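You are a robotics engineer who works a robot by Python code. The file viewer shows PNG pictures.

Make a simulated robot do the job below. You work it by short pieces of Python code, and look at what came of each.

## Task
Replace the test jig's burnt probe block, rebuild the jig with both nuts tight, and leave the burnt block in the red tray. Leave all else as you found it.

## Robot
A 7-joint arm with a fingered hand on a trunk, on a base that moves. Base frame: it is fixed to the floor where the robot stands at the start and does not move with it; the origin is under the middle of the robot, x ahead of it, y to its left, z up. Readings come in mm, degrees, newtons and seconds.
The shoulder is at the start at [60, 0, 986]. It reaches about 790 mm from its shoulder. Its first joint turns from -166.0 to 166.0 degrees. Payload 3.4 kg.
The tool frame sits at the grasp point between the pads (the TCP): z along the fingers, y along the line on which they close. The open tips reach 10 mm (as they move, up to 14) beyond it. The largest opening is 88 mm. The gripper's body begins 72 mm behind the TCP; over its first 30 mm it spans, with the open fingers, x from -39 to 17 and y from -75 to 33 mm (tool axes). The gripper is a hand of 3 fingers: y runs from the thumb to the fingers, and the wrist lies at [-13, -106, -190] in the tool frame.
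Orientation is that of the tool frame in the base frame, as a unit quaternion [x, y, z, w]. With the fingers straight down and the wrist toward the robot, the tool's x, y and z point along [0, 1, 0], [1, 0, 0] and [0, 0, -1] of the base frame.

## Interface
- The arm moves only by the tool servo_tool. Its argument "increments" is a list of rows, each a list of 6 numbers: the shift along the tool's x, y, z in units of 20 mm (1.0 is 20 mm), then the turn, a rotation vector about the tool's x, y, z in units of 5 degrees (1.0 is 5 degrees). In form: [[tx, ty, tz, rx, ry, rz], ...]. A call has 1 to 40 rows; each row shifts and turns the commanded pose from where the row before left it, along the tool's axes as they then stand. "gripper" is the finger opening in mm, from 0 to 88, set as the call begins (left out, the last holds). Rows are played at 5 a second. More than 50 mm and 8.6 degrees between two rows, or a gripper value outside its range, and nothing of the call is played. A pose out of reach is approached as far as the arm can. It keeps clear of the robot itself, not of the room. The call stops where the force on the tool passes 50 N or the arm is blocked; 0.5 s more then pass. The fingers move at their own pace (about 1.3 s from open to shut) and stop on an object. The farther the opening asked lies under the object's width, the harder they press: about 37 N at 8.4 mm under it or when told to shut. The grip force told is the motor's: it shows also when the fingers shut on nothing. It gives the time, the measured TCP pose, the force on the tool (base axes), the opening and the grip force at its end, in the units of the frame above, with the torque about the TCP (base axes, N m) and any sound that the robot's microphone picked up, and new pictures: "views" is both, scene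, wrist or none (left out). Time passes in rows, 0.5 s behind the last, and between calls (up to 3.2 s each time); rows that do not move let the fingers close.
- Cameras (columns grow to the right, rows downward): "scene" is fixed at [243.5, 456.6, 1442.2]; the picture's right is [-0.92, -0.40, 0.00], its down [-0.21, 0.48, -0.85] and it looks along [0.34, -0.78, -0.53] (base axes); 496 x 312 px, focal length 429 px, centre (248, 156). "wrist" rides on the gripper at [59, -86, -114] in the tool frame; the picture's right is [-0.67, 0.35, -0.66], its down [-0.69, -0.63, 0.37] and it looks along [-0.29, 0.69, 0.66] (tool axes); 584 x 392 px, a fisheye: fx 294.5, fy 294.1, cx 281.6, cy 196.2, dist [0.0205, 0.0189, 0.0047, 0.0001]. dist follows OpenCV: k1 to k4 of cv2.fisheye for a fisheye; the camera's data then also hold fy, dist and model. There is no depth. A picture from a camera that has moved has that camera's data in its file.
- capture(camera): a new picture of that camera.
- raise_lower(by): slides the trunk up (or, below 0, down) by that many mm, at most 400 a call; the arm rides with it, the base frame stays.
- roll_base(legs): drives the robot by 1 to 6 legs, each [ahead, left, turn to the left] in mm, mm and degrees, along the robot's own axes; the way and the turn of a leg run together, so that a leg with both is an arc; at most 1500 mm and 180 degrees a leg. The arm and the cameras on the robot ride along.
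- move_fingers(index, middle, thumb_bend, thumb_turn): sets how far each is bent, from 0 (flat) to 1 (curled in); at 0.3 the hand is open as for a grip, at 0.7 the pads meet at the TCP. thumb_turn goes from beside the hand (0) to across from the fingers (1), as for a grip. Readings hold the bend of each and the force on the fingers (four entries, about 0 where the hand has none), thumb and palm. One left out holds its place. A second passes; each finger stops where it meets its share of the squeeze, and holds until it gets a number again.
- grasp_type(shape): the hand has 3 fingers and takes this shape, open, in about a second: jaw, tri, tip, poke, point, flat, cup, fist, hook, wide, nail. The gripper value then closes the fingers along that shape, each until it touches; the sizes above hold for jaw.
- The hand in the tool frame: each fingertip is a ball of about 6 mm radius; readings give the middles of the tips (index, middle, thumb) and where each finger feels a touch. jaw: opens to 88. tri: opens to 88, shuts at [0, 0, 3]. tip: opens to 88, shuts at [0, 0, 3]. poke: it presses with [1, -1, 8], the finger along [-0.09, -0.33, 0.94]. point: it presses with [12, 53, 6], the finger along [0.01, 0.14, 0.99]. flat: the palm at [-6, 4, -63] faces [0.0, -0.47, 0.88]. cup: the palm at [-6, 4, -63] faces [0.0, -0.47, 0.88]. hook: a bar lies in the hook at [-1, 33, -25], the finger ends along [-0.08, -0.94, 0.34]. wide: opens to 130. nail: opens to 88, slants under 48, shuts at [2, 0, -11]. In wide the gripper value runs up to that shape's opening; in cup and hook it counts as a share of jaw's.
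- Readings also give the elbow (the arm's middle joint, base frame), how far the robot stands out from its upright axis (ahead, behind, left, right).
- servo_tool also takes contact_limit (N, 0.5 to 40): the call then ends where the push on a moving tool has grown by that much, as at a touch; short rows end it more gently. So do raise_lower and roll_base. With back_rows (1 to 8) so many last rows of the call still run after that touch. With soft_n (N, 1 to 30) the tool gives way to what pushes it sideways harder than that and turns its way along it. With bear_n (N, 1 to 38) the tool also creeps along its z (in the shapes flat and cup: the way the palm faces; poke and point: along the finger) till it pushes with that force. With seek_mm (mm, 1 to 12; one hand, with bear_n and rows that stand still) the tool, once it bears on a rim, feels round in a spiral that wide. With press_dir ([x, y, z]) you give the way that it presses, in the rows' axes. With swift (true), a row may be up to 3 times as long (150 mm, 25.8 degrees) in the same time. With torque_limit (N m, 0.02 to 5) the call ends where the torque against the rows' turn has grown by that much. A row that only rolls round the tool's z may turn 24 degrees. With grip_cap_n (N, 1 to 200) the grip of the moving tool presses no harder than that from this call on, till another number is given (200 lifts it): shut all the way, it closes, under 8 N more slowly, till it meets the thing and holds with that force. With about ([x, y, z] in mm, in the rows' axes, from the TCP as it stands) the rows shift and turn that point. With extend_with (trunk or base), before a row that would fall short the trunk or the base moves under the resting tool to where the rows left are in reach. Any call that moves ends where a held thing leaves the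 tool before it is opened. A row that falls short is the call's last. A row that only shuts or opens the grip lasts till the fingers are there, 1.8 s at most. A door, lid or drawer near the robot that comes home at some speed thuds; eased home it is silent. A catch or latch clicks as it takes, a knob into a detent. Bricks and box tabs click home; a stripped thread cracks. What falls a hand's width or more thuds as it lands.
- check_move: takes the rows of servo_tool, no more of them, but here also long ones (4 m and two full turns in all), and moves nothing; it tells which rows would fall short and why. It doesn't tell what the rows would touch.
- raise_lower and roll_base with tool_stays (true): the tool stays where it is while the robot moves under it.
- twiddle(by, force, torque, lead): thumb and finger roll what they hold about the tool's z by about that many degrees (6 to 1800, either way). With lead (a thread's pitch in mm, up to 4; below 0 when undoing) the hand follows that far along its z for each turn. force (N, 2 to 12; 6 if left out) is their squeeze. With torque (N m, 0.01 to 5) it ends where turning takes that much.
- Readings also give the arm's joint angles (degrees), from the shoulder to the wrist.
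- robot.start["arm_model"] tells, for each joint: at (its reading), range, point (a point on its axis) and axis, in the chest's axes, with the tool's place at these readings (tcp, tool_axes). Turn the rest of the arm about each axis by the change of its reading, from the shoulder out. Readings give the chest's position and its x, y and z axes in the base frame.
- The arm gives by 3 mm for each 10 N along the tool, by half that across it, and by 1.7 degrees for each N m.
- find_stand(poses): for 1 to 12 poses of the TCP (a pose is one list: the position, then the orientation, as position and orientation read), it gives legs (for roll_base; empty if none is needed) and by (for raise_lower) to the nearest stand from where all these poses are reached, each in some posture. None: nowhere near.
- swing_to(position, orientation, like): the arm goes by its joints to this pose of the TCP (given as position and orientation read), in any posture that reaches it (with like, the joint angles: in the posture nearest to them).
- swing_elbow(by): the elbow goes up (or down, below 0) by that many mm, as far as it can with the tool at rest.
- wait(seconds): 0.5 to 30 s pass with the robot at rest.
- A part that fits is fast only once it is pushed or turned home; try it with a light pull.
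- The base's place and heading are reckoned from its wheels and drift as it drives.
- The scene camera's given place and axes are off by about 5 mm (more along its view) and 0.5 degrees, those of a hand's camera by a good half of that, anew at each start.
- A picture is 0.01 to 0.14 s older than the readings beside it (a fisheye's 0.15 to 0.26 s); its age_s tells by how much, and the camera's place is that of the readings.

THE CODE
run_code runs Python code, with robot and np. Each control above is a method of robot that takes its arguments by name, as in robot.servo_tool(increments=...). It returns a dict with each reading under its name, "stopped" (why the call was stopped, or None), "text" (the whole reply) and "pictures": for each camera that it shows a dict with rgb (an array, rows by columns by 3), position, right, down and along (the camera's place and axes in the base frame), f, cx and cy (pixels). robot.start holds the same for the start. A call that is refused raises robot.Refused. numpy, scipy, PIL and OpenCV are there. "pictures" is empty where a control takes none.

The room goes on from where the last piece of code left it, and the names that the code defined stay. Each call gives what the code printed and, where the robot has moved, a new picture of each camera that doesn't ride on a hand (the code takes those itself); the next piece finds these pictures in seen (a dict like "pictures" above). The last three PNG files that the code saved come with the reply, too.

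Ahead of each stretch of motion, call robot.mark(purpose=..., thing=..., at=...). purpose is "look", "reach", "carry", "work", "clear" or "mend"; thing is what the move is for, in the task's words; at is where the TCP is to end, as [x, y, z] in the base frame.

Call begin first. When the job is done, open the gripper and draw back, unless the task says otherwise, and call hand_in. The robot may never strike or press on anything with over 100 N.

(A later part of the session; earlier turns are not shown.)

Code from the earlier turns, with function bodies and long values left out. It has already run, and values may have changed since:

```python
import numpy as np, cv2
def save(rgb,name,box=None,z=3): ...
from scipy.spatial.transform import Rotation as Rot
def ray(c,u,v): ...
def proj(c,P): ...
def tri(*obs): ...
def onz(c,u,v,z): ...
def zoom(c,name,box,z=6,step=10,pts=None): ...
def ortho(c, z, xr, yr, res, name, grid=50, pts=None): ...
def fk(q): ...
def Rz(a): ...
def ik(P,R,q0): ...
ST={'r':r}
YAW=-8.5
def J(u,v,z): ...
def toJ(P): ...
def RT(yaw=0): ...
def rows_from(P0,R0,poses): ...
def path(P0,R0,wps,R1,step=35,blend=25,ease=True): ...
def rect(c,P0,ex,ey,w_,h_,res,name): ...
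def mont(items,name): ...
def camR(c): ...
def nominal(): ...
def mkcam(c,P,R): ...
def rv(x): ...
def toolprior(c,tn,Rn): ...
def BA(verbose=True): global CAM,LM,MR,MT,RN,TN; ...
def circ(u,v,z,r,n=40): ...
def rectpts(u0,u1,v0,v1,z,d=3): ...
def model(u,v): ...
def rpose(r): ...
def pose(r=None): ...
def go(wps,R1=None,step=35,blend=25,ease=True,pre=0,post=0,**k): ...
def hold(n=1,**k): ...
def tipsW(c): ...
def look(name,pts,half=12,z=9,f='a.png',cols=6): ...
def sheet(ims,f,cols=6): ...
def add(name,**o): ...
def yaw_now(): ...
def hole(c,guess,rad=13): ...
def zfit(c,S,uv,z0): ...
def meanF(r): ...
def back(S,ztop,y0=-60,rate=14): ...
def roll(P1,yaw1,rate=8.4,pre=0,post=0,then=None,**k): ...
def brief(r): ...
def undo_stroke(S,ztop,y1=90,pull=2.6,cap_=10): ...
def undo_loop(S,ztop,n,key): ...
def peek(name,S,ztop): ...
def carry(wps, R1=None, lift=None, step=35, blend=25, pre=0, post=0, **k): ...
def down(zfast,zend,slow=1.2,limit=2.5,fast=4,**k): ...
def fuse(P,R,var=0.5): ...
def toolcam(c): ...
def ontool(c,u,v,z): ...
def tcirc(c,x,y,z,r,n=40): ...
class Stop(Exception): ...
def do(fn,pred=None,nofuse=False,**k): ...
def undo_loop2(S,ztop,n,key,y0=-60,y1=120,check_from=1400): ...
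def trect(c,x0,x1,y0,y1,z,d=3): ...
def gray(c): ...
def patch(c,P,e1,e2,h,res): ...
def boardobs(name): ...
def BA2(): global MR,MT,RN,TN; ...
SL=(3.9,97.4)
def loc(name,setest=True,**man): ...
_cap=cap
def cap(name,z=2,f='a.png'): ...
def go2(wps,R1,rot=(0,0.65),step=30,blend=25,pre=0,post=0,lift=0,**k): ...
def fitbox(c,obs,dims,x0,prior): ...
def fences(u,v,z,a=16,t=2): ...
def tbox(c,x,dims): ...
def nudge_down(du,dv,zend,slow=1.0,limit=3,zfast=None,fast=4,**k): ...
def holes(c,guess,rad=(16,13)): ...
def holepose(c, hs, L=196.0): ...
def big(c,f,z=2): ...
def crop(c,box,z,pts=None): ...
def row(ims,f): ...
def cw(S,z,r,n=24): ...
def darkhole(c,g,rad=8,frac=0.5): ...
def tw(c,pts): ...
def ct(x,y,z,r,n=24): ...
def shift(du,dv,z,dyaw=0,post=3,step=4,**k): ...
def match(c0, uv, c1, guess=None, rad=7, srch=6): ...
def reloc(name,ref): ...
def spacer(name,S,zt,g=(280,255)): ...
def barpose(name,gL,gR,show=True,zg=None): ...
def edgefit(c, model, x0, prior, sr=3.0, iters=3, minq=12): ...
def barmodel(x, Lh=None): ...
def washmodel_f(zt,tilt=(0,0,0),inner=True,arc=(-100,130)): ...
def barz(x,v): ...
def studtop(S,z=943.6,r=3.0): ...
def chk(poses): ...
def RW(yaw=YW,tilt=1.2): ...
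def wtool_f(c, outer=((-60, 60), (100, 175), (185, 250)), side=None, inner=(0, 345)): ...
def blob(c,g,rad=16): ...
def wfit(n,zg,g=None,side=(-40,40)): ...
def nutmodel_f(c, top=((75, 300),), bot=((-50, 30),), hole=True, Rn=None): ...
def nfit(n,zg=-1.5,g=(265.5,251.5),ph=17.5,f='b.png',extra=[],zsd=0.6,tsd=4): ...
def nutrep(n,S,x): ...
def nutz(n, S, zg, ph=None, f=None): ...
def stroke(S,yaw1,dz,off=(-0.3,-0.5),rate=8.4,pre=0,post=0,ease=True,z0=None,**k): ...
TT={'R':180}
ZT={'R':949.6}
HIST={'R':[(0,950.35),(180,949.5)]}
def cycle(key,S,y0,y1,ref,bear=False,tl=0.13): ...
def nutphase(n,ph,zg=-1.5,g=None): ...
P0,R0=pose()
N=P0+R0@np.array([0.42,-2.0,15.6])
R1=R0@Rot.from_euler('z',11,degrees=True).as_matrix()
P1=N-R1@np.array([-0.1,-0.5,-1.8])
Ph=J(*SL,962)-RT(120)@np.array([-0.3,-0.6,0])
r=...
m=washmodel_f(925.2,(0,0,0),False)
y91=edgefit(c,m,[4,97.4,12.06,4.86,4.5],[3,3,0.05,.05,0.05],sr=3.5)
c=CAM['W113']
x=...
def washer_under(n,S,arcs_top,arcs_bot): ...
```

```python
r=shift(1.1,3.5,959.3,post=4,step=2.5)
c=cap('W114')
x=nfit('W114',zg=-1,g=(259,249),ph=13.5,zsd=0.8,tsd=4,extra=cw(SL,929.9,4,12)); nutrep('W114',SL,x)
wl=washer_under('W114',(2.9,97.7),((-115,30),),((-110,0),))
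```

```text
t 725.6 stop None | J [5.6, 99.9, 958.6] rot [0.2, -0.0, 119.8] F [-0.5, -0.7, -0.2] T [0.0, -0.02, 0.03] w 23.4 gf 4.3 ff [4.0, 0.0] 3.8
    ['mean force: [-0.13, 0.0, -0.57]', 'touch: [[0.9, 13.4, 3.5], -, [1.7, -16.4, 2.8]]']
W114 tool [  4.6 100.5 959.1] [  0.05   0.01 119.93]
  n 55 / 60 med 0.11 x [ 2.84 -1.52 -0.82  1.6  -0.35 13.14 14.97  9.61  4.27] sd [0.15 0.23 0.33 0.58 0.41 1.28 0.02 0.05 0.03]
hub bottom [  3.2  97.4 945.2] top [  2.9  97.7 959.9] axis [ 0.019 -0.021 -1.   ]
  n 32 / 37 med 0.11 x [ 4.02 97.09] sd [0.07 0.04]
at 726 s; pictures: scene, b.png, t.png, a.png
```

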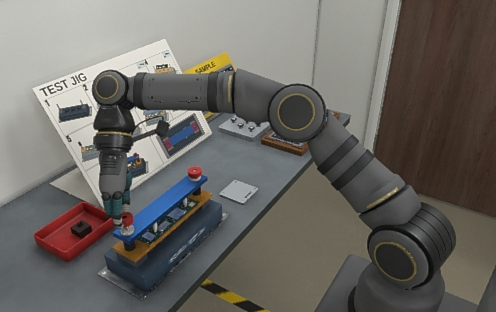

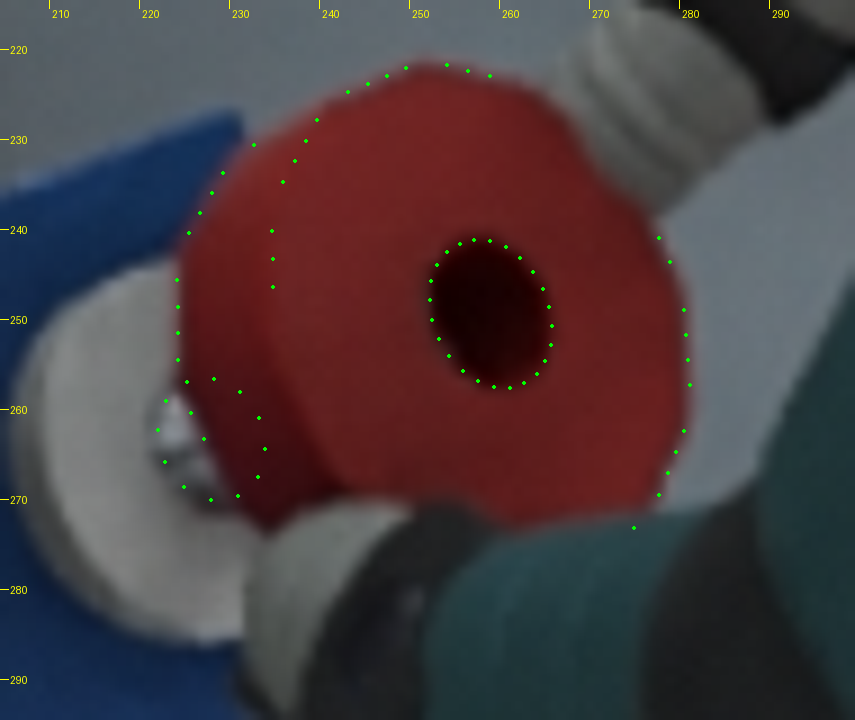

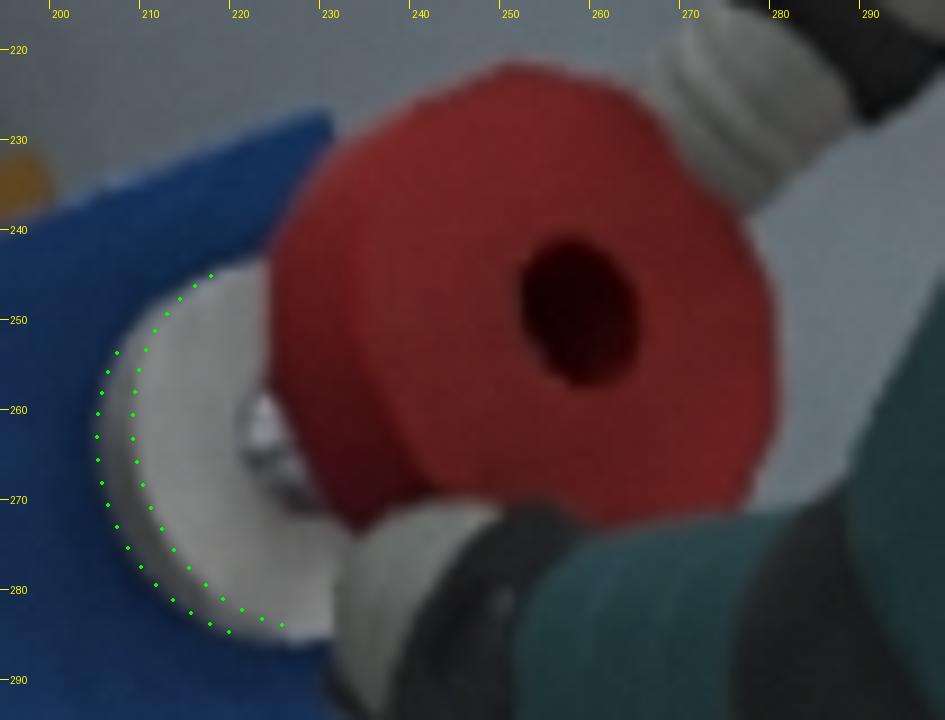

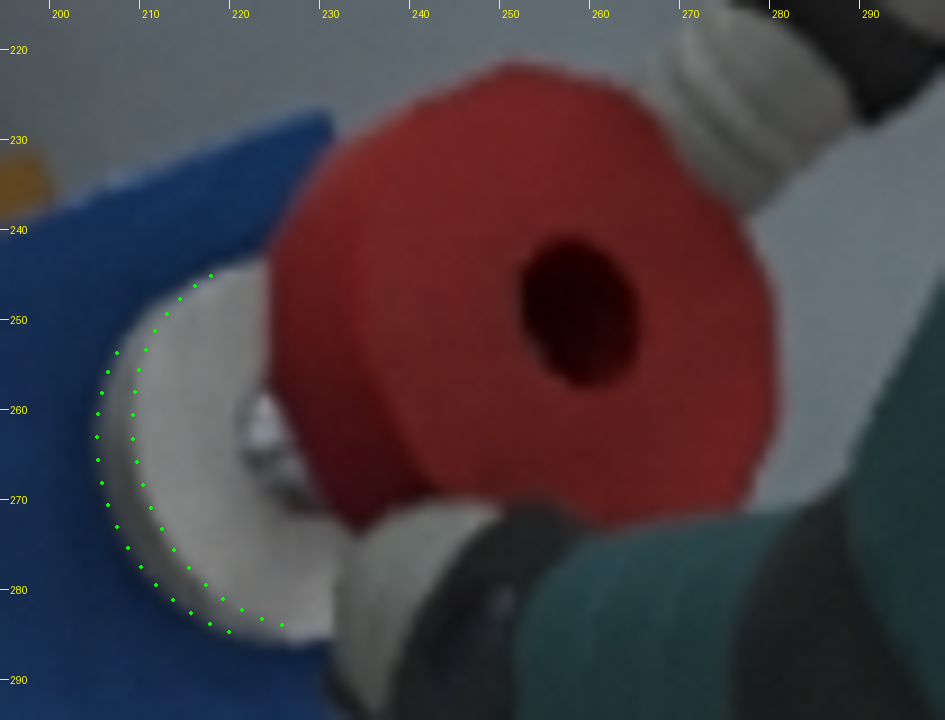

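```python
r=nudge_down(0.7,-0.1,947.8,slow=0.9,limit=2.6)
r=hold(3)
c=cap('W115')
x=nfit('W115',zg=-1,g=(260,249),ph=13.5,zsd=1.2,tsd=4,extra=cw(SL,929.9,12)); nutrep('W115',SL,x);
```

```text
t 728.9 stop stopped in row 14: the force on the tool changed by as much as was asked; the commanded pose now lies on the row's line, as far along as the tool got | J [5.7, 100.0, 951.1] rot [0.1, 0.1, 119.9] F [0.8, -1.7, -0.8] T [-0.02, 0.01, 0.01] w 21.0 gf 6.8 ff [5.5, 0.0] 6.4
    ['touch: [[0.9, 12.3, 3.2], -, [2.2, -15.9, 2.8]]', "stopped in row 14: the force on the tool changed by as much as was asked; the commanded pose now lies on the row's line, as far along as the tool got"]
t 729.6 stop None | J [5.5, 99.9, 951.3] rot [0.0, 0.0, 119.9] F [-0.4, -1.4, 0.4] T [-0.02, 0.0, 0.02] w 20.3 gf 4.8 ff [3.1, 0.1] 4.3
    ['mean force: [-0.05, -1.39, 0.34]', 'touch: [[1.3, 11.4, 4.0], -, [1.1, -15.3, 3.3]]']
W115 tool [  5.5 100.2 950.9] [  0.05   0.02 119.94]
  n 56 / 60 med 0.09 x [ 3.71 -2.43 -0.51  0.81 -0.35 11.78 14.97  9.61  4.28] sd [0.15 0.24 0.34 0.59 0.46 1.26 0.02 0.05 0.02]
hub bottom [  3.7  96.1 936.7] top [  3.5  96.3 951.4] axis [ 0.012 -0.009 -1.   ]
at 730 s; pictures: scene, a.png, t.png, b.png
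```

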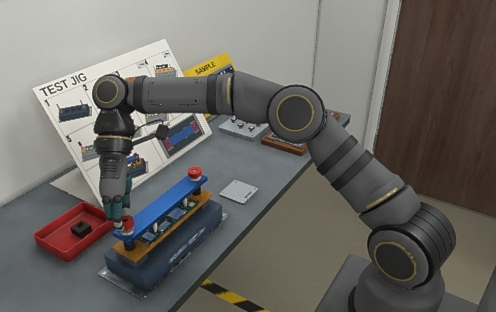

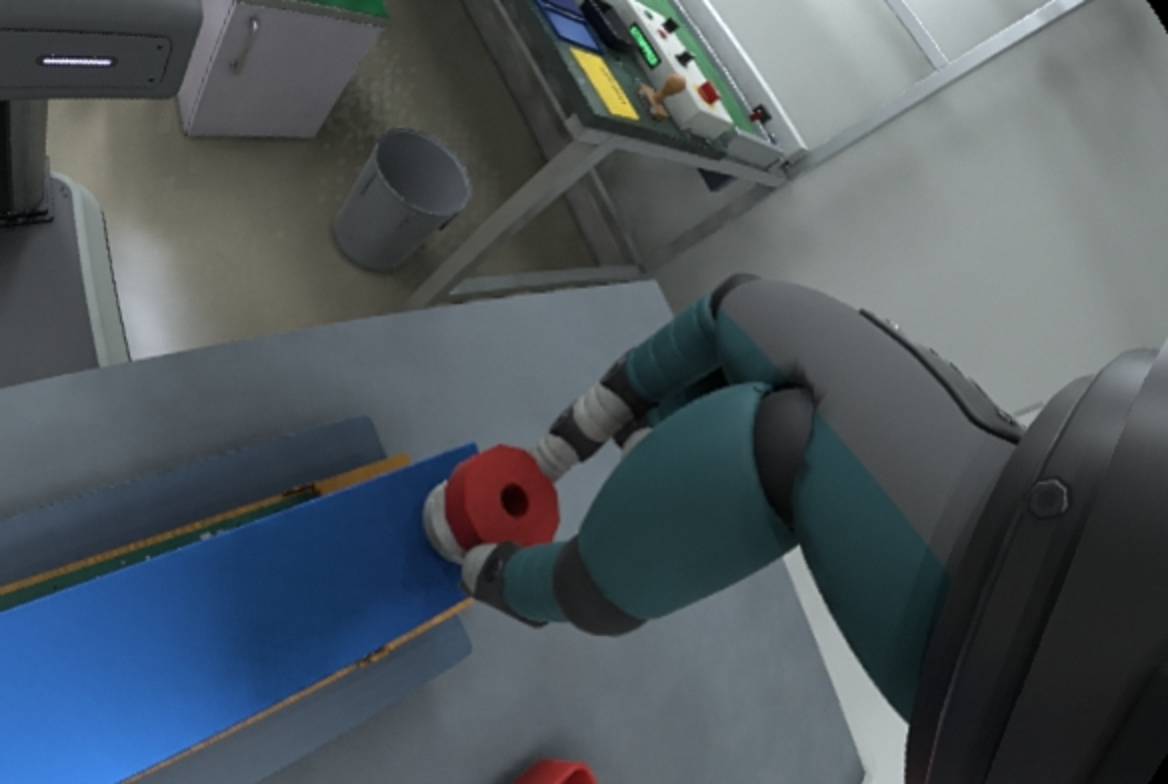

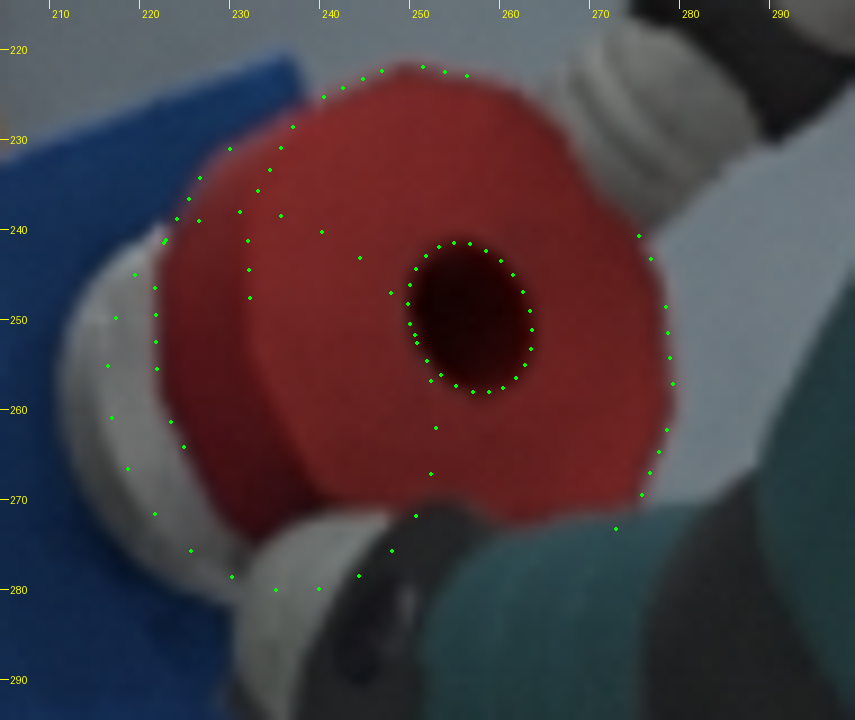

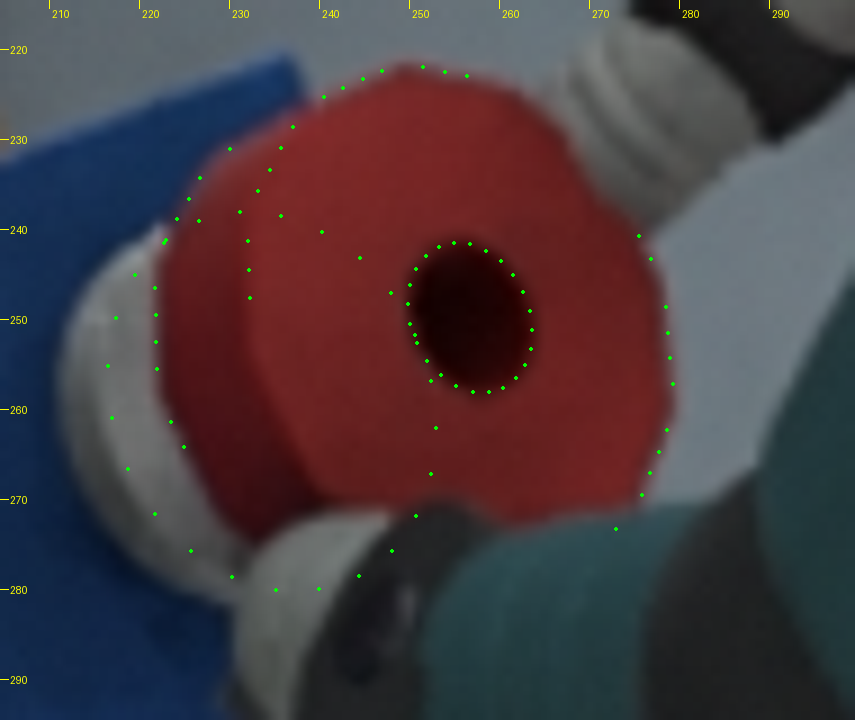

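```python
robot.mark(purpose='work',thing='left nut, screw down',at=[float(x) for x in J(*SL,943.2)])
P,R=CAM['W115']['tool']; o=np.array([3.5,-2.0]); ax=toJ(P+R@np.r_[o,0])[:2]; print(ax)
r=stroke((ax+np.array(SL))/2,-60,0,off=tuple(o),bear_n=2.5,torque_limit=0.15,post=3)
c=cap('W116')
print(nutz('W116',SL,950))
```

```text
[ 3.5 96.7]
t 735.3 stop None | J [-0.4, 94.2, 948.1] rot [0.2, -0.0, -59.9] F [-6.3, -1.7, 3.1] T [0.01, 0.03, 0.05] w 23.2 gf 9.8 ff [8.6, 0.1] 9.9
    ['mean force: [-5.24, -2.12, 2.45]', 'touch: [[0.6, 11.9, 3.1], -, [1.8, -15.5, 1.9]]']
W116 tool [ -0.   93.9 948.6] [  0.17   0.05 -59.98]
W116 loc n 7 d [ 0.3   0.09 -0.74  0.09  0.01 -0.02] sd [0.47 0.47 0.58] rms 0.09 -> [  0.2  94.  947.9] [  0.24   0.11 -59.99]
(np.float64(949.8999999999955), np.float64(1.3634343391212886), array([258.51994729, 246.88399673]))
at 735 s; pictures: scene, a.png
```

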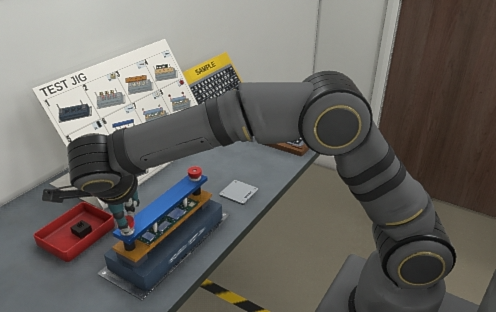

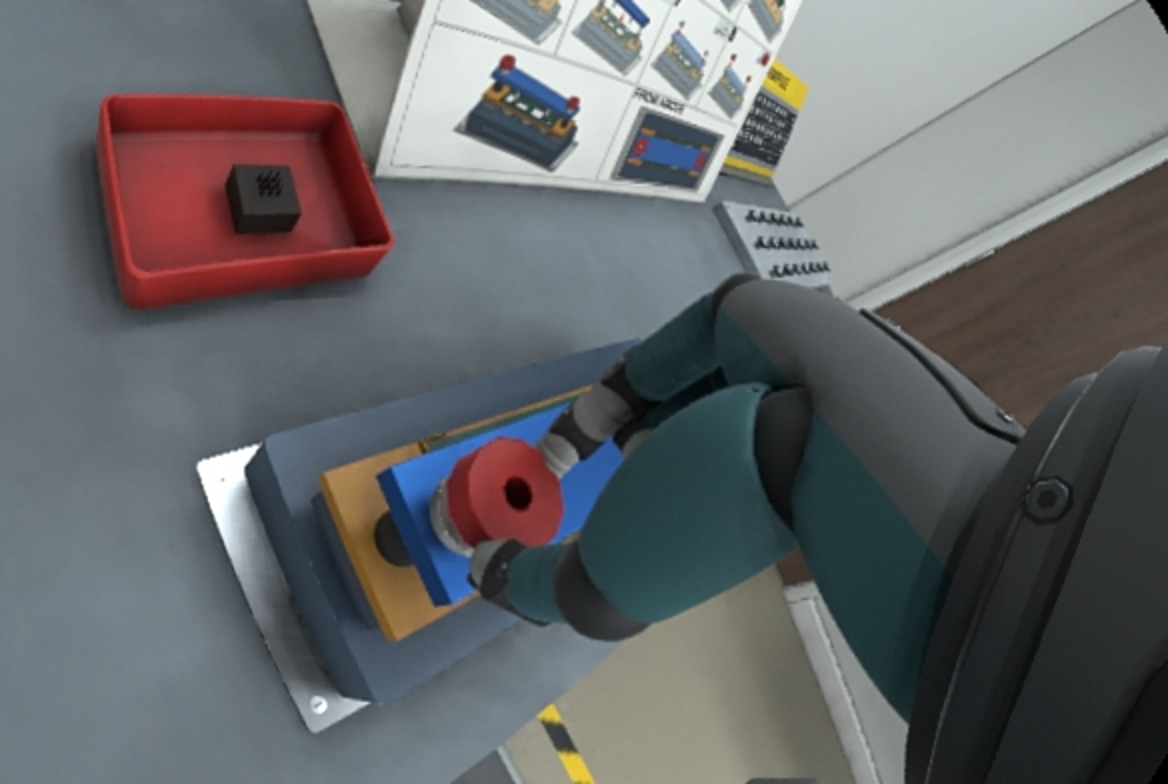

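```python
TT['L']=180; ZT['L']=949.8; HIST['L']=[(180,949.9)]
def cycleL(bear=False,rate=8.4,capn=10,y0=120,y1=-60):
    key='L'; S=SL; zt=ZT[key]; d=(y0-y1)/360*1.25
    r=stroke(S,y0,zt-1.6-pose()[0][2],rate=15,pre=1,gripper=44)
    kw=dict(bear_n=2.5) if bear else {}
    r=stroke(S,y1,0 if bear else -d,z0=zt-1.9,pre=2,rate=rate,gripper=15,grip_cap_n=capn,torque_limit=0.13,**kw)
    if r['stopped']: TT[key]+=y0-yaw_now(); return False
    TT[key]+=y0-y1; zt-=d
    c=cap('Wn'); z,e,uv=nutz('Wn',S,zt); print('   turned',TT[key],'ztop',round(z,2),'err',round(e,2),'pred',round(zt,2))
    HIST[key].append((TT[key],round(float(z),2))); ZT[key]=0.7*zt+0.3*z
    return abs(z-zt)<1.2 and e<2.5
ok=cycleL(bear=True)
if ok: ok=cycleL()
print(ok,HIST['L'])
```

```text
t 740.4 stop None | J [4.5, 99.1, 945.6] rot [-0.1, 0.3, 120.1] F [0.1, -0.2, -0.2] T [-0.01, 0.01, -0.03] w 44.0 gf 0.1 ff [0.0, 0.0] 0.0
t 747.3 stop None | J [3.9, 98.1, 944.3] rot [0.0, 0.2, -59.9] F [-3.3, -0.8, 2.9] T [0.0, 0.02, 0.07] w 24.5 gf 10.0 ff [9.0, 0.0] 8.8
    ['touch: [[-0.1, 14.2, 3.0], -, [-1.6, -13.8, 2.1]]']
Wn tool [  4.1  97.3 945.1] [ -0.05   0.12 -59.98]
   turned 360 ztop 949.82 err 1.34 pred 949.17
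t 752.1 stop None | J [4.1, 96.9, 945.9] rot [-0.3, 0.1, 119.8] F [-0.1, -0.2, -0.7] T [-0.01, -0.01, 0.01] w 43.5 gf 0.0 ff [0.0, 0.1] 0.0
t 758.4 stop None | J [3.6, 98.0, 946.7] rot [-0.2, 0.0, -59.7] F [-2.0, -0.2, -0.7] T [0.02, -0.01, 0.03] w 23.6 gf 10.0 ff [7.7, 0.0] 8.5
    ['touch: [[0.6, 12.7, 2.2], -, [-0.5, -15.2, 1.9]]']
Wn tool [  4.2  97.2 946.8] [ -0.08  -0.   -59.89]
Wn loc n 4 d [ 1.15  0.3  -0.41  0.01  0.03  0.18] sd [0.59 0.6  0.54] rms 0.16 -> [  5.3  97.7 946.4] [ -0.09   0.03 -59.71]
   turned 540 ztop 947.14 err 0.88 pred 948.74
False [(180, 949.9), (360, 949.82), (540, 947.14)]
at 758 s; pictures: scene, a.png
```

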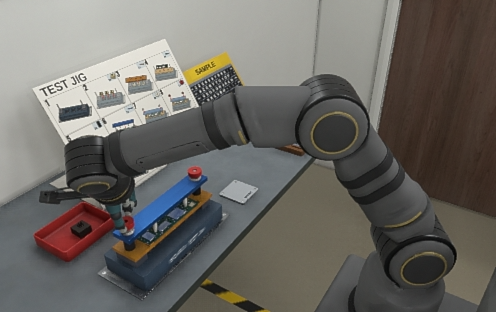

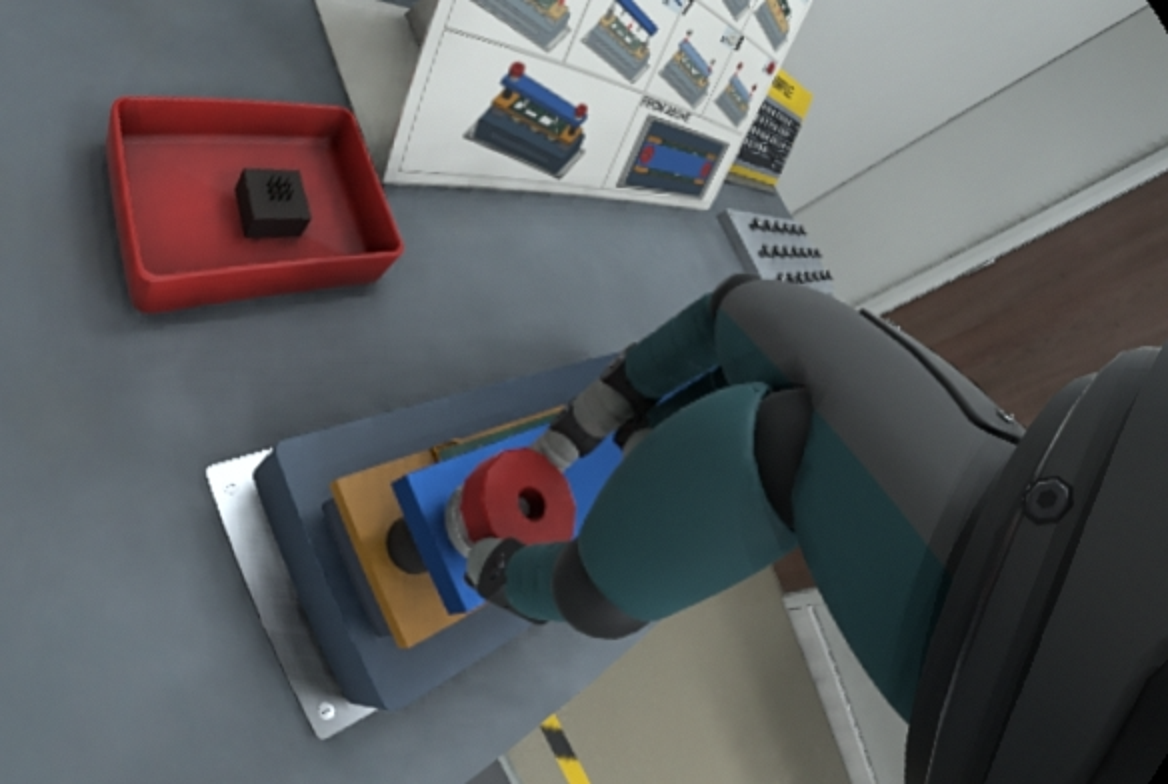

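```python
CAM['W117']=CAM['Wn']; c=CAM['W117']; print(proj(c,[LM['jNL'],LM['jFL']]).round(1))
row([crop(c,(149,341,177,369),10,[LM['jNL']]),crop(c,(101,230,129,258),10,[LM['jFL']]),crop(CAM['W116'],(145,338,173,366),10,[LM['jNL']])],'a.png')
row([crop(CAM[n],(205,215,300,295),6,cw(SL,929.9,12)) for n in ('W116','W117')],'b.png')
```

```text
[[164.5 355.4]
 [116.1 243.8]]
at 758 s; pictures: a.png, t.png, b.png
```

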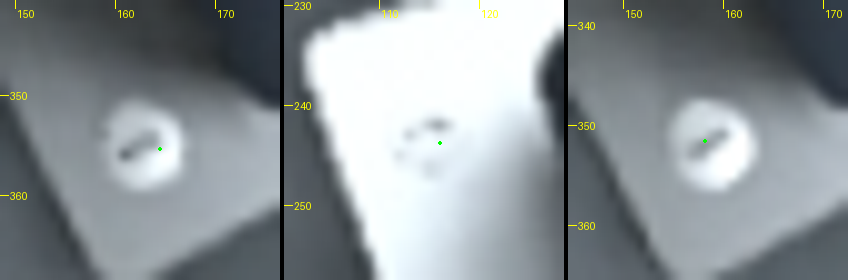

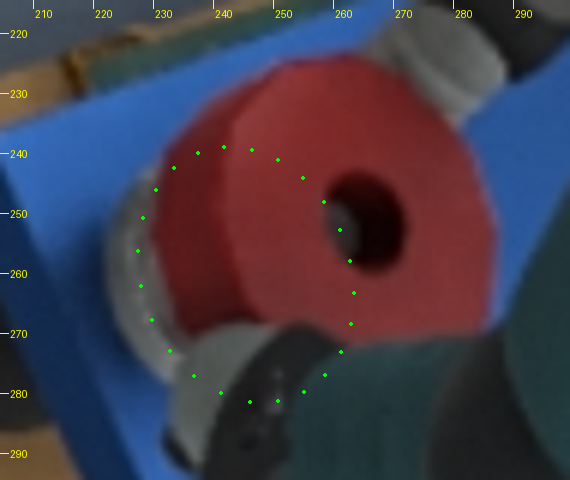

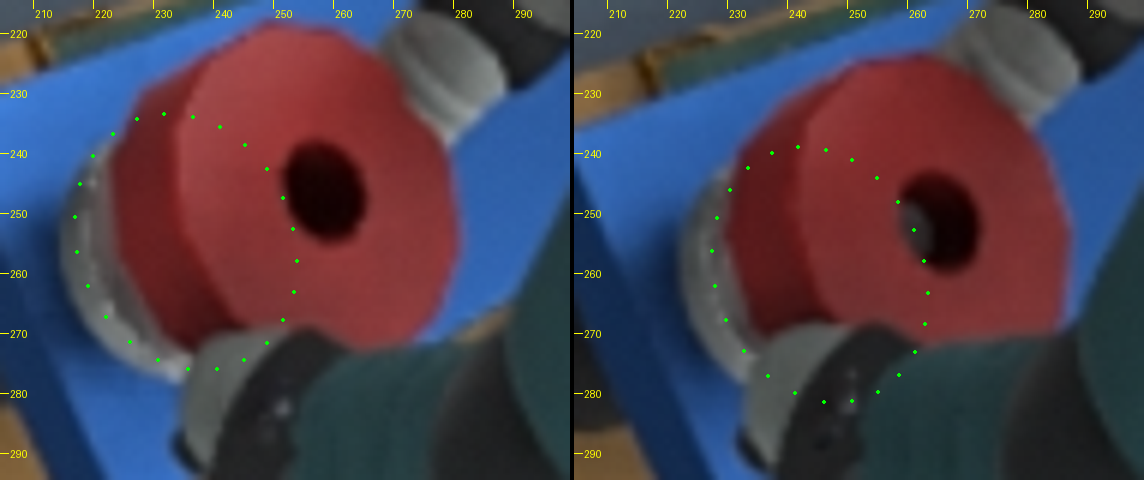

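```python
c=loc('W116',setest=False,jNL=(159.0,352.0)); print(nutz('W116',SL,950))
c=loc('W117',jNL=(162.8,355.1),jFL=(114.9,244.6)); z,e,uv=nutz('W117',SL,948); print(z,e)
ZT['L']=(z+948.4)/2
def cycleL(bear=False,rate=8.4,capn=10,y0=120,y1=-60):
    key='L'; S=SL; zt=ZT[key]; d=(y0-y1)/360*1.25
    r=stroke(S,y0,zt-1.0-pose()[0][2],rate=15,pre=1,gripper=44)
    r=stroke(S,y1,-d,z0=zt-1.9,pre=2,rate=rate,gripper=15,grip_cap_n=capn,torque_limit=0.13)
    if r['stopped']: TT[key]+=y0-yaw_now(); return False
    TT[key]+=y0-y1; zt-=d
    _cap('Wn',2,'a.png'); c=reloc('Wn','W117'); z,e,uv=nutz('Wn',S,zt); print('   turned',TT[key],'ztop',round(z,2),'err',round(e,2),'pred',round(zt,2))
    HIST[key].append((TT[key],round(float(z),2))); ZT[key]=0.7*zt+0.3*z
    return abs(z-zt)<1.3 and e<2.5
for i in range(4):
    ok=cycleL()
    if not ok: break
print(ok,HIST['L'])
crop(CAM['Wn'],(205,215,300,295),9,cw(SL,929.9,12)).save('b.png')
```

```text
W116 loc n 8 d [ 0.64  0.25 -1.    0.06 -0.01 -0.07] sd [0.3  0.27 0.42] rms 0.1 -> [  0.6  94.2 947.6] [  0.23   0.08 -60.05]
(np.float64(949.399999999996), np.float64(0.7389529263369031), array([258.51994729, 246.88399673]))
W117 loc n 10 d [ 0.78 -0.58 -0.25  0.01  0.09  0.38] sd [0.33 0.24 0.41] rms 0.27 -> [  5.   96.8 946.5] [ -0.12   0.08 -59.51]
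948.3499999999951 0.5589981843701636
t 763.1 stop None | J [2.9, 97.3, 946.7] rot [-0.4, 0.0, 119.7] F [-0.1, 0.9, 0.2] T [-0.02, 0.01, -0.01] w 43.6 gf 0.0 ff [0.0, 0.0] 0.0
t 770.2 stop None | J [3.7, 97.3, 946.7] rot [-0.0, -0.2, -60.4] F [-1.8, 2.0, 0.1] T [-0.04, 0.03, 0.0] w 24.6 gf 10.1 ff [7.3, 0.1] 9.3
    ['touch: [[0.4, 12.9, 2.7], -, [1.6, -14.5, 1.3]]']
Wn tool [  4.4  97.1 946.3] [  0.    -0.07 -60.13]
{'jNL': (np.float64(164.8), np.float64(355.6)), 'jFL': (np.float64(114.65), np.float64(245.85))}
Wn loc n 7 d [ 0.4  -0.24  0.2  -0.01 -0.04 -0.45] sd [0.3  0.25 0.4 ] rms 0.28 -> [  4.8  96.9 946.5] [  0.02  -0.11 -60.58]
   turned 720 ztop 947.95 err 0.6 pred 947.75
t 775.6 stop None | J [1.8, 96.6, 947.6] rot [0.1, 0.1, 120.3] F [0.3, 0.3, 0.0] T [-0.01, 0.01, 0.01] w 43.9 gf 0.0 ff [0.0, 0.1] 0.1
t 781.3 stop None | J [4.3, 97.8, 946.1] rot [-0.0, -0.2, -60.0] F [2.1, 1.4, -0.1] T [0.01, -0.02, 0.04] w 22.5 gf 10.3 ff [8.2, 0.1] 9.3
    ['touch: [[0.1, 13.3, 3.7], -, [-0.2, -14.8, 2.7]]']
Wn tool [  4.3  97.4 945.5] [  0.01  -0.05 -60.  ]
{'jNL': (np.float64(163.8), np.float64(355.6)), 'jFL': (np.float64(115.4), np.float64(244.85))}
Wn loc n 6 d [ 1.01 -0.54  0.55  0.    0.05  0.36] sd [0.31 0.27 0.42] rms 0.28 -> [  5.4  97.  946. ] [ -0.02   0.   -59.64]
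   turned 900 ztop 947.43 err 0.91 pred 947.18
t 786.0 stop None | J [1.9, 96.6, 945.1] rot [-0.1, 0.1, 119.9] F [0.1, -0.7, -0.2] T [0.02, -0.02, -0.01] w 44.0 gf 0.1 ff [0.0, 0.1] 0.0
t 792.3 stop None | J [2.7, 97.7, 945.0] rot [-0.1, -0.2, -59.9] F [1.8, 2.1, -0.4] T [0.03, 0.02, 0.01] w 23.9 gf 9.9 ff [8.2, 0.1] 8.7
    ['touch: [[1.4, 13.6, 3.4], -, [1.2, -13.5, 2.6]]']
Wn tool [  3.8  97.2 944.9] [ -0.01  -0.07 -59.99]
{'jNL': (np.float64(163.55), np.float64(354.85)), 'jFL': (np.float64(115.9), np.float64(243.6))}
Wn loc n 4 d [ 0.98 -0.12  0.41  0.06  0.06  0.58] sd [0.31 0.3  0.43] rms 0.34 -> [  4.8  97.2 945.3] [  0.01   0.01 -59.41]
   turned 1080 ztop 946.73 err 1.45 pred 946.63
t 796.9 stop None | J [2.9, 95.4, 943.9] rot [-0.1, 0.1, 119.4] F [0.6, 0.6, 0.2] T [0.0, -0.01, -0.03] w 44.0 gf 0.1 ff [0.0, 0.0] 0.1
t 803.4 stop None | J [3.5, 96.5, 944.7] rot [0.0, -0.6, -60.8] F [2.1, 2.3, 0.5] T [0.0, -0.03, 0.04] w 24.3 gf 10.5 ff [7.8, 0.0] 9.3
    ['touch: [[1.6, 13.5, 2.9], -, [3.2, -13.8, 1.7]]']
Wn tool [  4.   97.  944.4] [  0.    -0.62 -60.78]
{'jNL': (np.float64(165.8), np.float64(356.35)), 'jFL': (np.float64(115.65), np.float64(245.85))}
Wn loc n 9 d [0.61 0.14 0.09 0.05 0.07 0.13] sd [0.3  0.25 0.41] rms 0.26 -> [  4.6  97.2 944.5] [  0.01  -0.53 -60.65]
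   turned 1260 ztop 945.44 err 0.78 pred 946.04
True [(180, 949.9), (360, 949.82), (540, 947.14), (720, 947.95), (900, 947.43), (1080, 946.73), (1260, 945.44)]
at 803 s; pictures: scene, a.png, t.png, b.png
```

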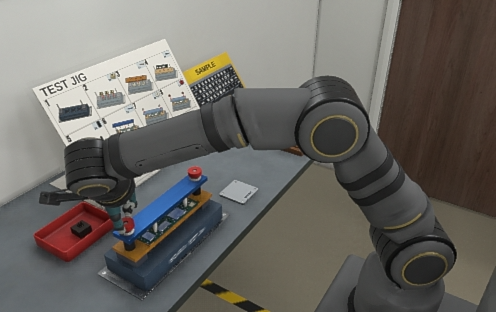

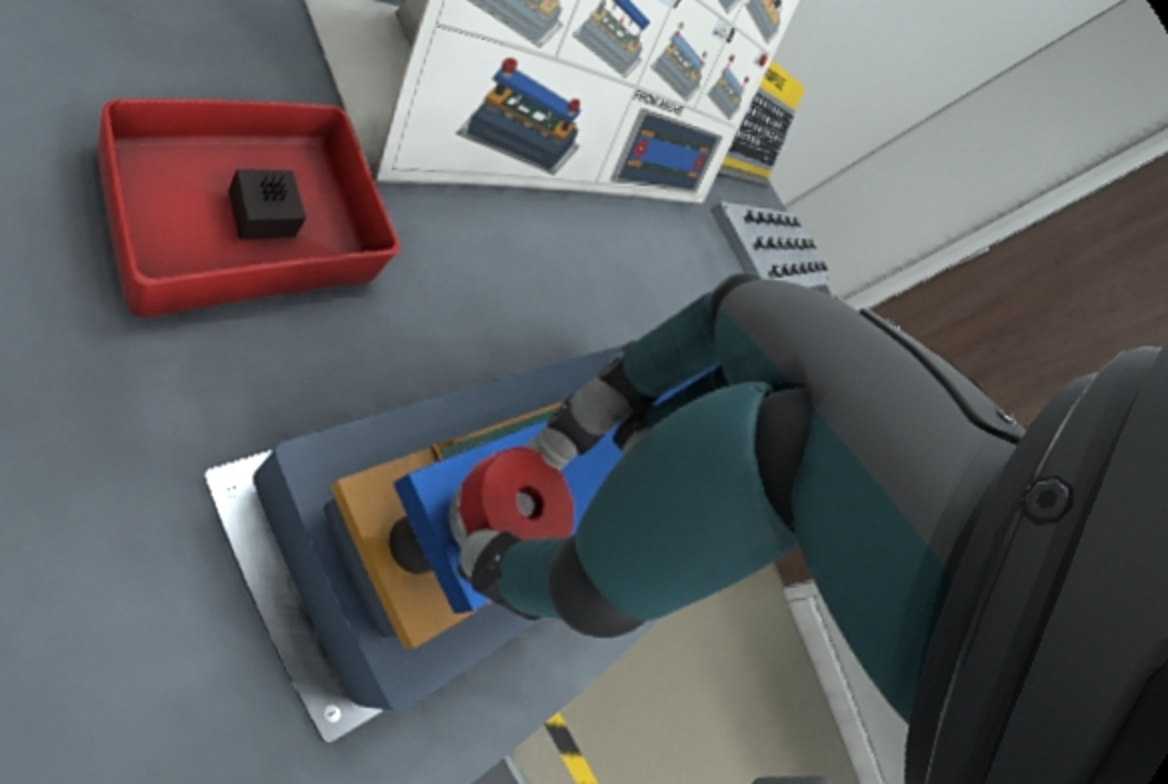

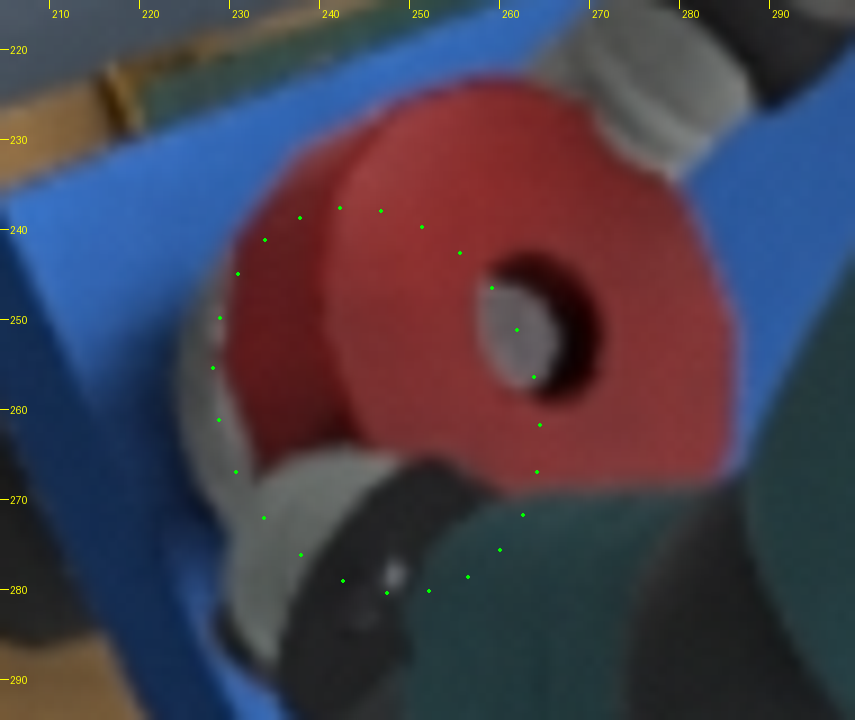

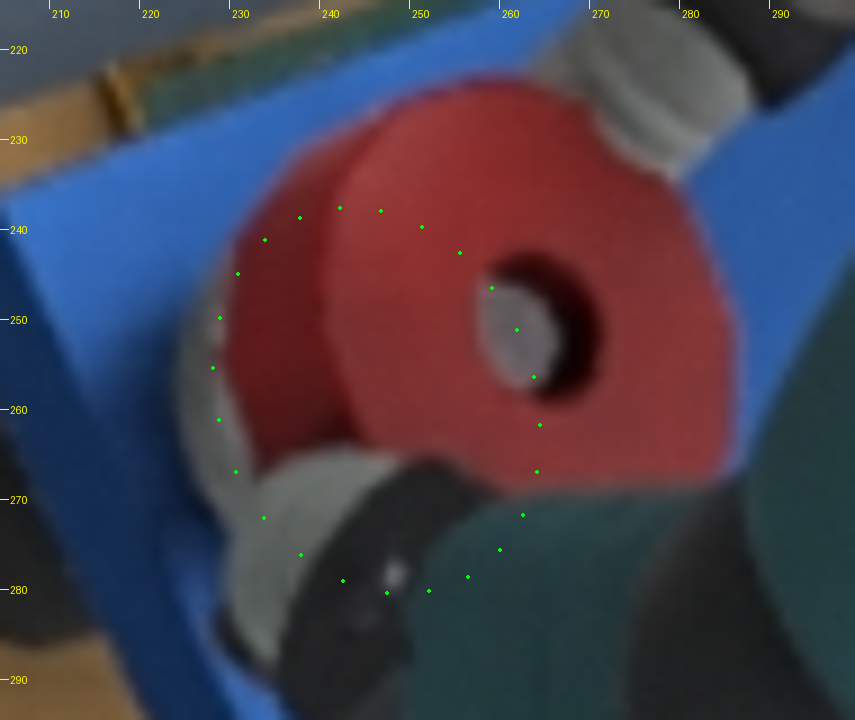

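```python
ok=cycleL(rate=5.2,capn=12)
if ok: ok=cycleL(rate=5.2,capn=12)
r=ST['r']; print(ok,TT['L'],yaw_now(),r['wrist_torque'],r['stopped'],r.get('sound'))
c=cap('W118')
S_now=SL
for ph in (3,13,23): print(ph,nutphase('W118',ph))
```

```text
t 808.2 stop None | J [1.2, 96.3, 945.4] rot [0.3, 0.1, 120.1] F [-0.2, 0.4, 0.4] T [0.0, 0.0, 0.01] w 43.9 gf 0.0 ff [0.0, 0.1] 0.0
t 816.3 stop None | J [3.3, 98.3, 943.7] rot [0.0, 0.3, -59.9] F [4.7, 3.2, -0.6] T [-0.01, -0.02, 0.02] w 23.6 gf 11.8 ff [10.5, 0.0] 11.2
    ['touch: [[0.1, 14.2, 2.8], -, [0.8, -13.8, 1.7]]']
Wn tool [  4.5  97.3 943.4] [ -0.     0.11 -59.96]
{'jNL': (np.float64(164.8), np.float64(354.1)), 'jFL': (np.float64(117.4), np.float64(242.6))}
Wn loc n 3 d [0.56 0.56 0.08 0.1  0.09 0.56] sd [0.34 0.34 0.53] rms 0.62 -> [  5.   97.9 943.5] [  0.04   0.24 -59.4 ]
   turned 1440 ztop 945.13 err 0.63 pred 945.23
t 821.3 stop None | J [-0.1, 95.6, 945.2] rot [0.0, 0.0, 119.4] F [0.2, 0.4, -0.5] T [0.01, 0.01, 0.0] w 43.0 gf 0.1 ff [0.0, 0.1] 0.0
t 826.5 stop stopped in row 18: the torque grew by the amount asked; the commanded pose is now the measured one | J [4.3, 98.3, 943.2] rot [0.2, -0.0, 49.2] F [0.4, -2.1, 0.9] T [-0.03, -0.01, 0.09] w 21.8 gf 12.3 ff [10.3, 0.0] 11.8
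    ['touch: [[0.0, 13.0, 2.6], -, [-0.2, -14.9, 3.1]]', 'stopped in row 18: the torque grew by the amount asked; the commanded pose is now the measured one']
False 1510.7862872943506 49.21371270564942 [-0.03, -0.01, 0.09] stopped in row 18: the torque grew by the amount asked; the commanded pose is now the measured one None
W118 tool [  4.2  97.5 943. ] [ 0.16 -0.03 49.28]
  n 54 / 57 med 0.17 x [ 0.5  -2.14 -4.21  0.08  0.08 12.7  14.97  9.62  4.3 ] sd [0.15 0.24 0.33 0.29 0.26 1.26 0.02 0.05 0.02]
3 6.580896056605781
  n 58 / 60 med 0.19 x [ 0.6  -2.28 -4.44  0.05  0.17 11.47 14.97  9.62  4.29] sd [0.16 0.25 0.34 0.28 0.29 1.34 0.02 0.06 0.02]
13 7.80768050833538
  n 59 / 60 med 0.2 x [ 0.65 -2.34 -4.56  0.03  0.25 11.12 14.97  9.64  4.29] sd [0.16 0.26 0.35 0.28 0.33 1.46 0.02 0.07 0.02]
23 8.159167793409154
at 827 s; pictures: scene, a.png, t.png, b.png
```

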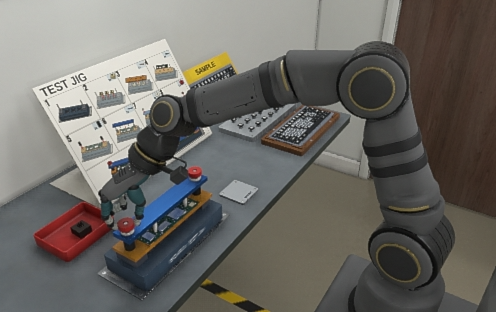

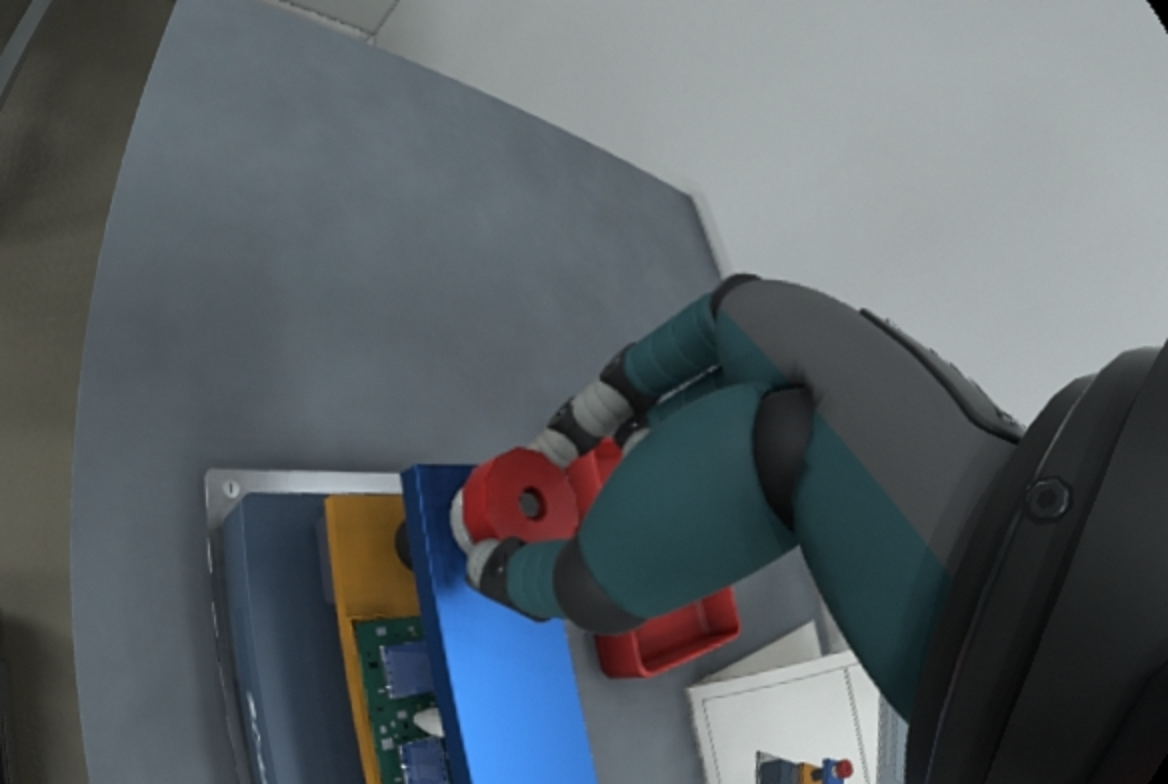

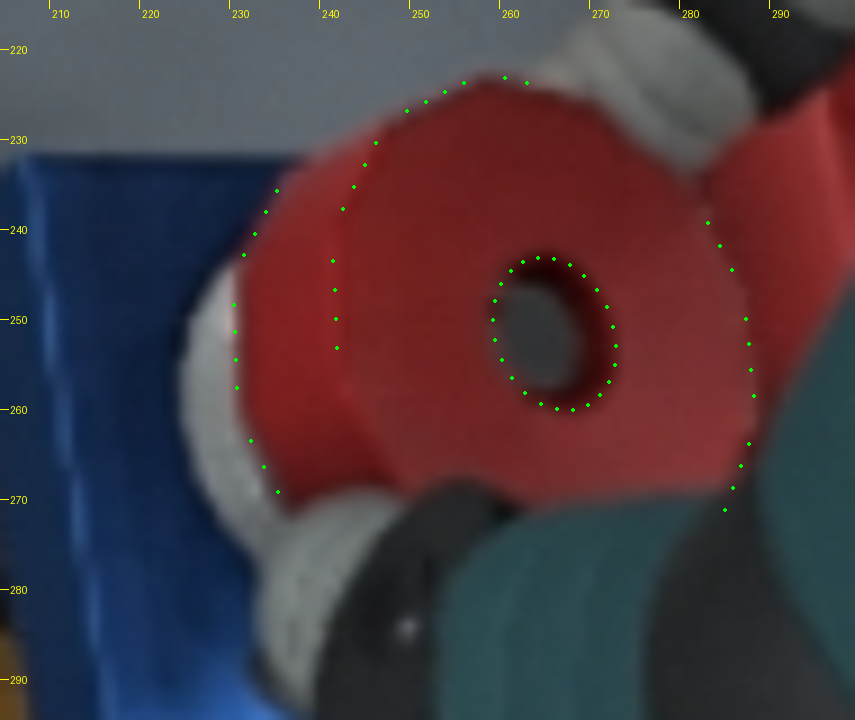

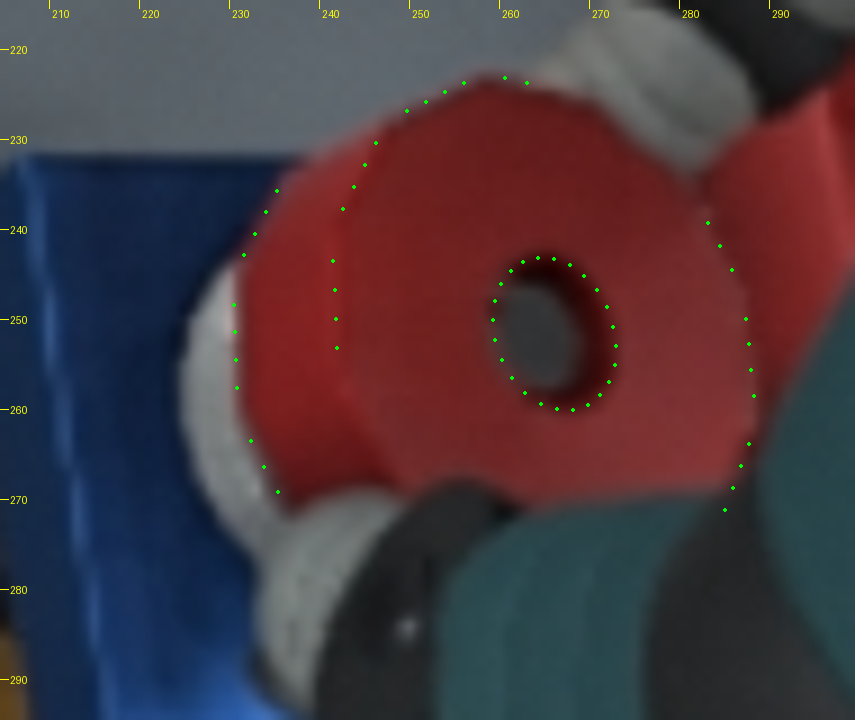

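```python
y0=yaw_now()
r=stroke(SL,y0-20,-0.05,off=(-0.2,-0.7),rate=1.5,ease=False,pre=1,grip_cap_n=16,torque_limit=0.12)
print(yaw_now()-y0,r['wrist_torque'],r['stopped'],r.get('sound'))
c=cap('W119')
for ph in (3,13,23): print(ph,nutphase('W119',ph))
```

```text
t 832.4 stop stopped in row 15: the torque grew by the amount asked; the commanded pose is now the measured one | J [4.4, 98.7, 943.0] rot [-0.1, 0.3, 31.8] F [-0.6, -0.2, 0.6] T [0.02, 0.0, 0.18] w 21.5 gf 16.2 ff [15.4, 0.0] 16.2
    ['touch: [[-0.9, 13.0, 3.5], -, [0.6, -15.0, 3.1]]', 'stopped in row 15: the torque grew by the amount asked; the commanded pose is now the measured one']
-17.520216742679 [0.02, 0.0, 0.18] stopped in row 15: the torque grew by the amount asked; the commanded pose is now the measured one None
W119 tool [  4.3  98.  942.9] [-0.02  0.17 31.7 ]
  n 49 / 57 med 0.19 x [ 0.21 -2.6  -4.73  0.14  0.1  13.61 14.97  9.61  4.3 ] sd [0.21 0.32 0.42 0.32 0.28 1.65 0.02 0.05 0.02]
3 18.08677392119219
  n 54 / 60 med 0.28 x [ 0.24 -2.71 -4.86  0.1   0.21 12.2  14.97  9.62  4.3 ] sd [0.21 0.32 0.43 0.3  0.34 1.83 0.02 0.05 0.02]
13 19.50520406863876
  n 56 / 60 med 0.24 x [ 0.41 -2.91 -5.18 -0.02  0.5  13.76 14.97  9.61  4.29] sd [0.19 0.31 0.42 0.29 0.55 1.62 0.02 0.05 0.02]
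23 17.939125835232304
at 832 s; pictures: scene, a.png, t.png, b.png
```

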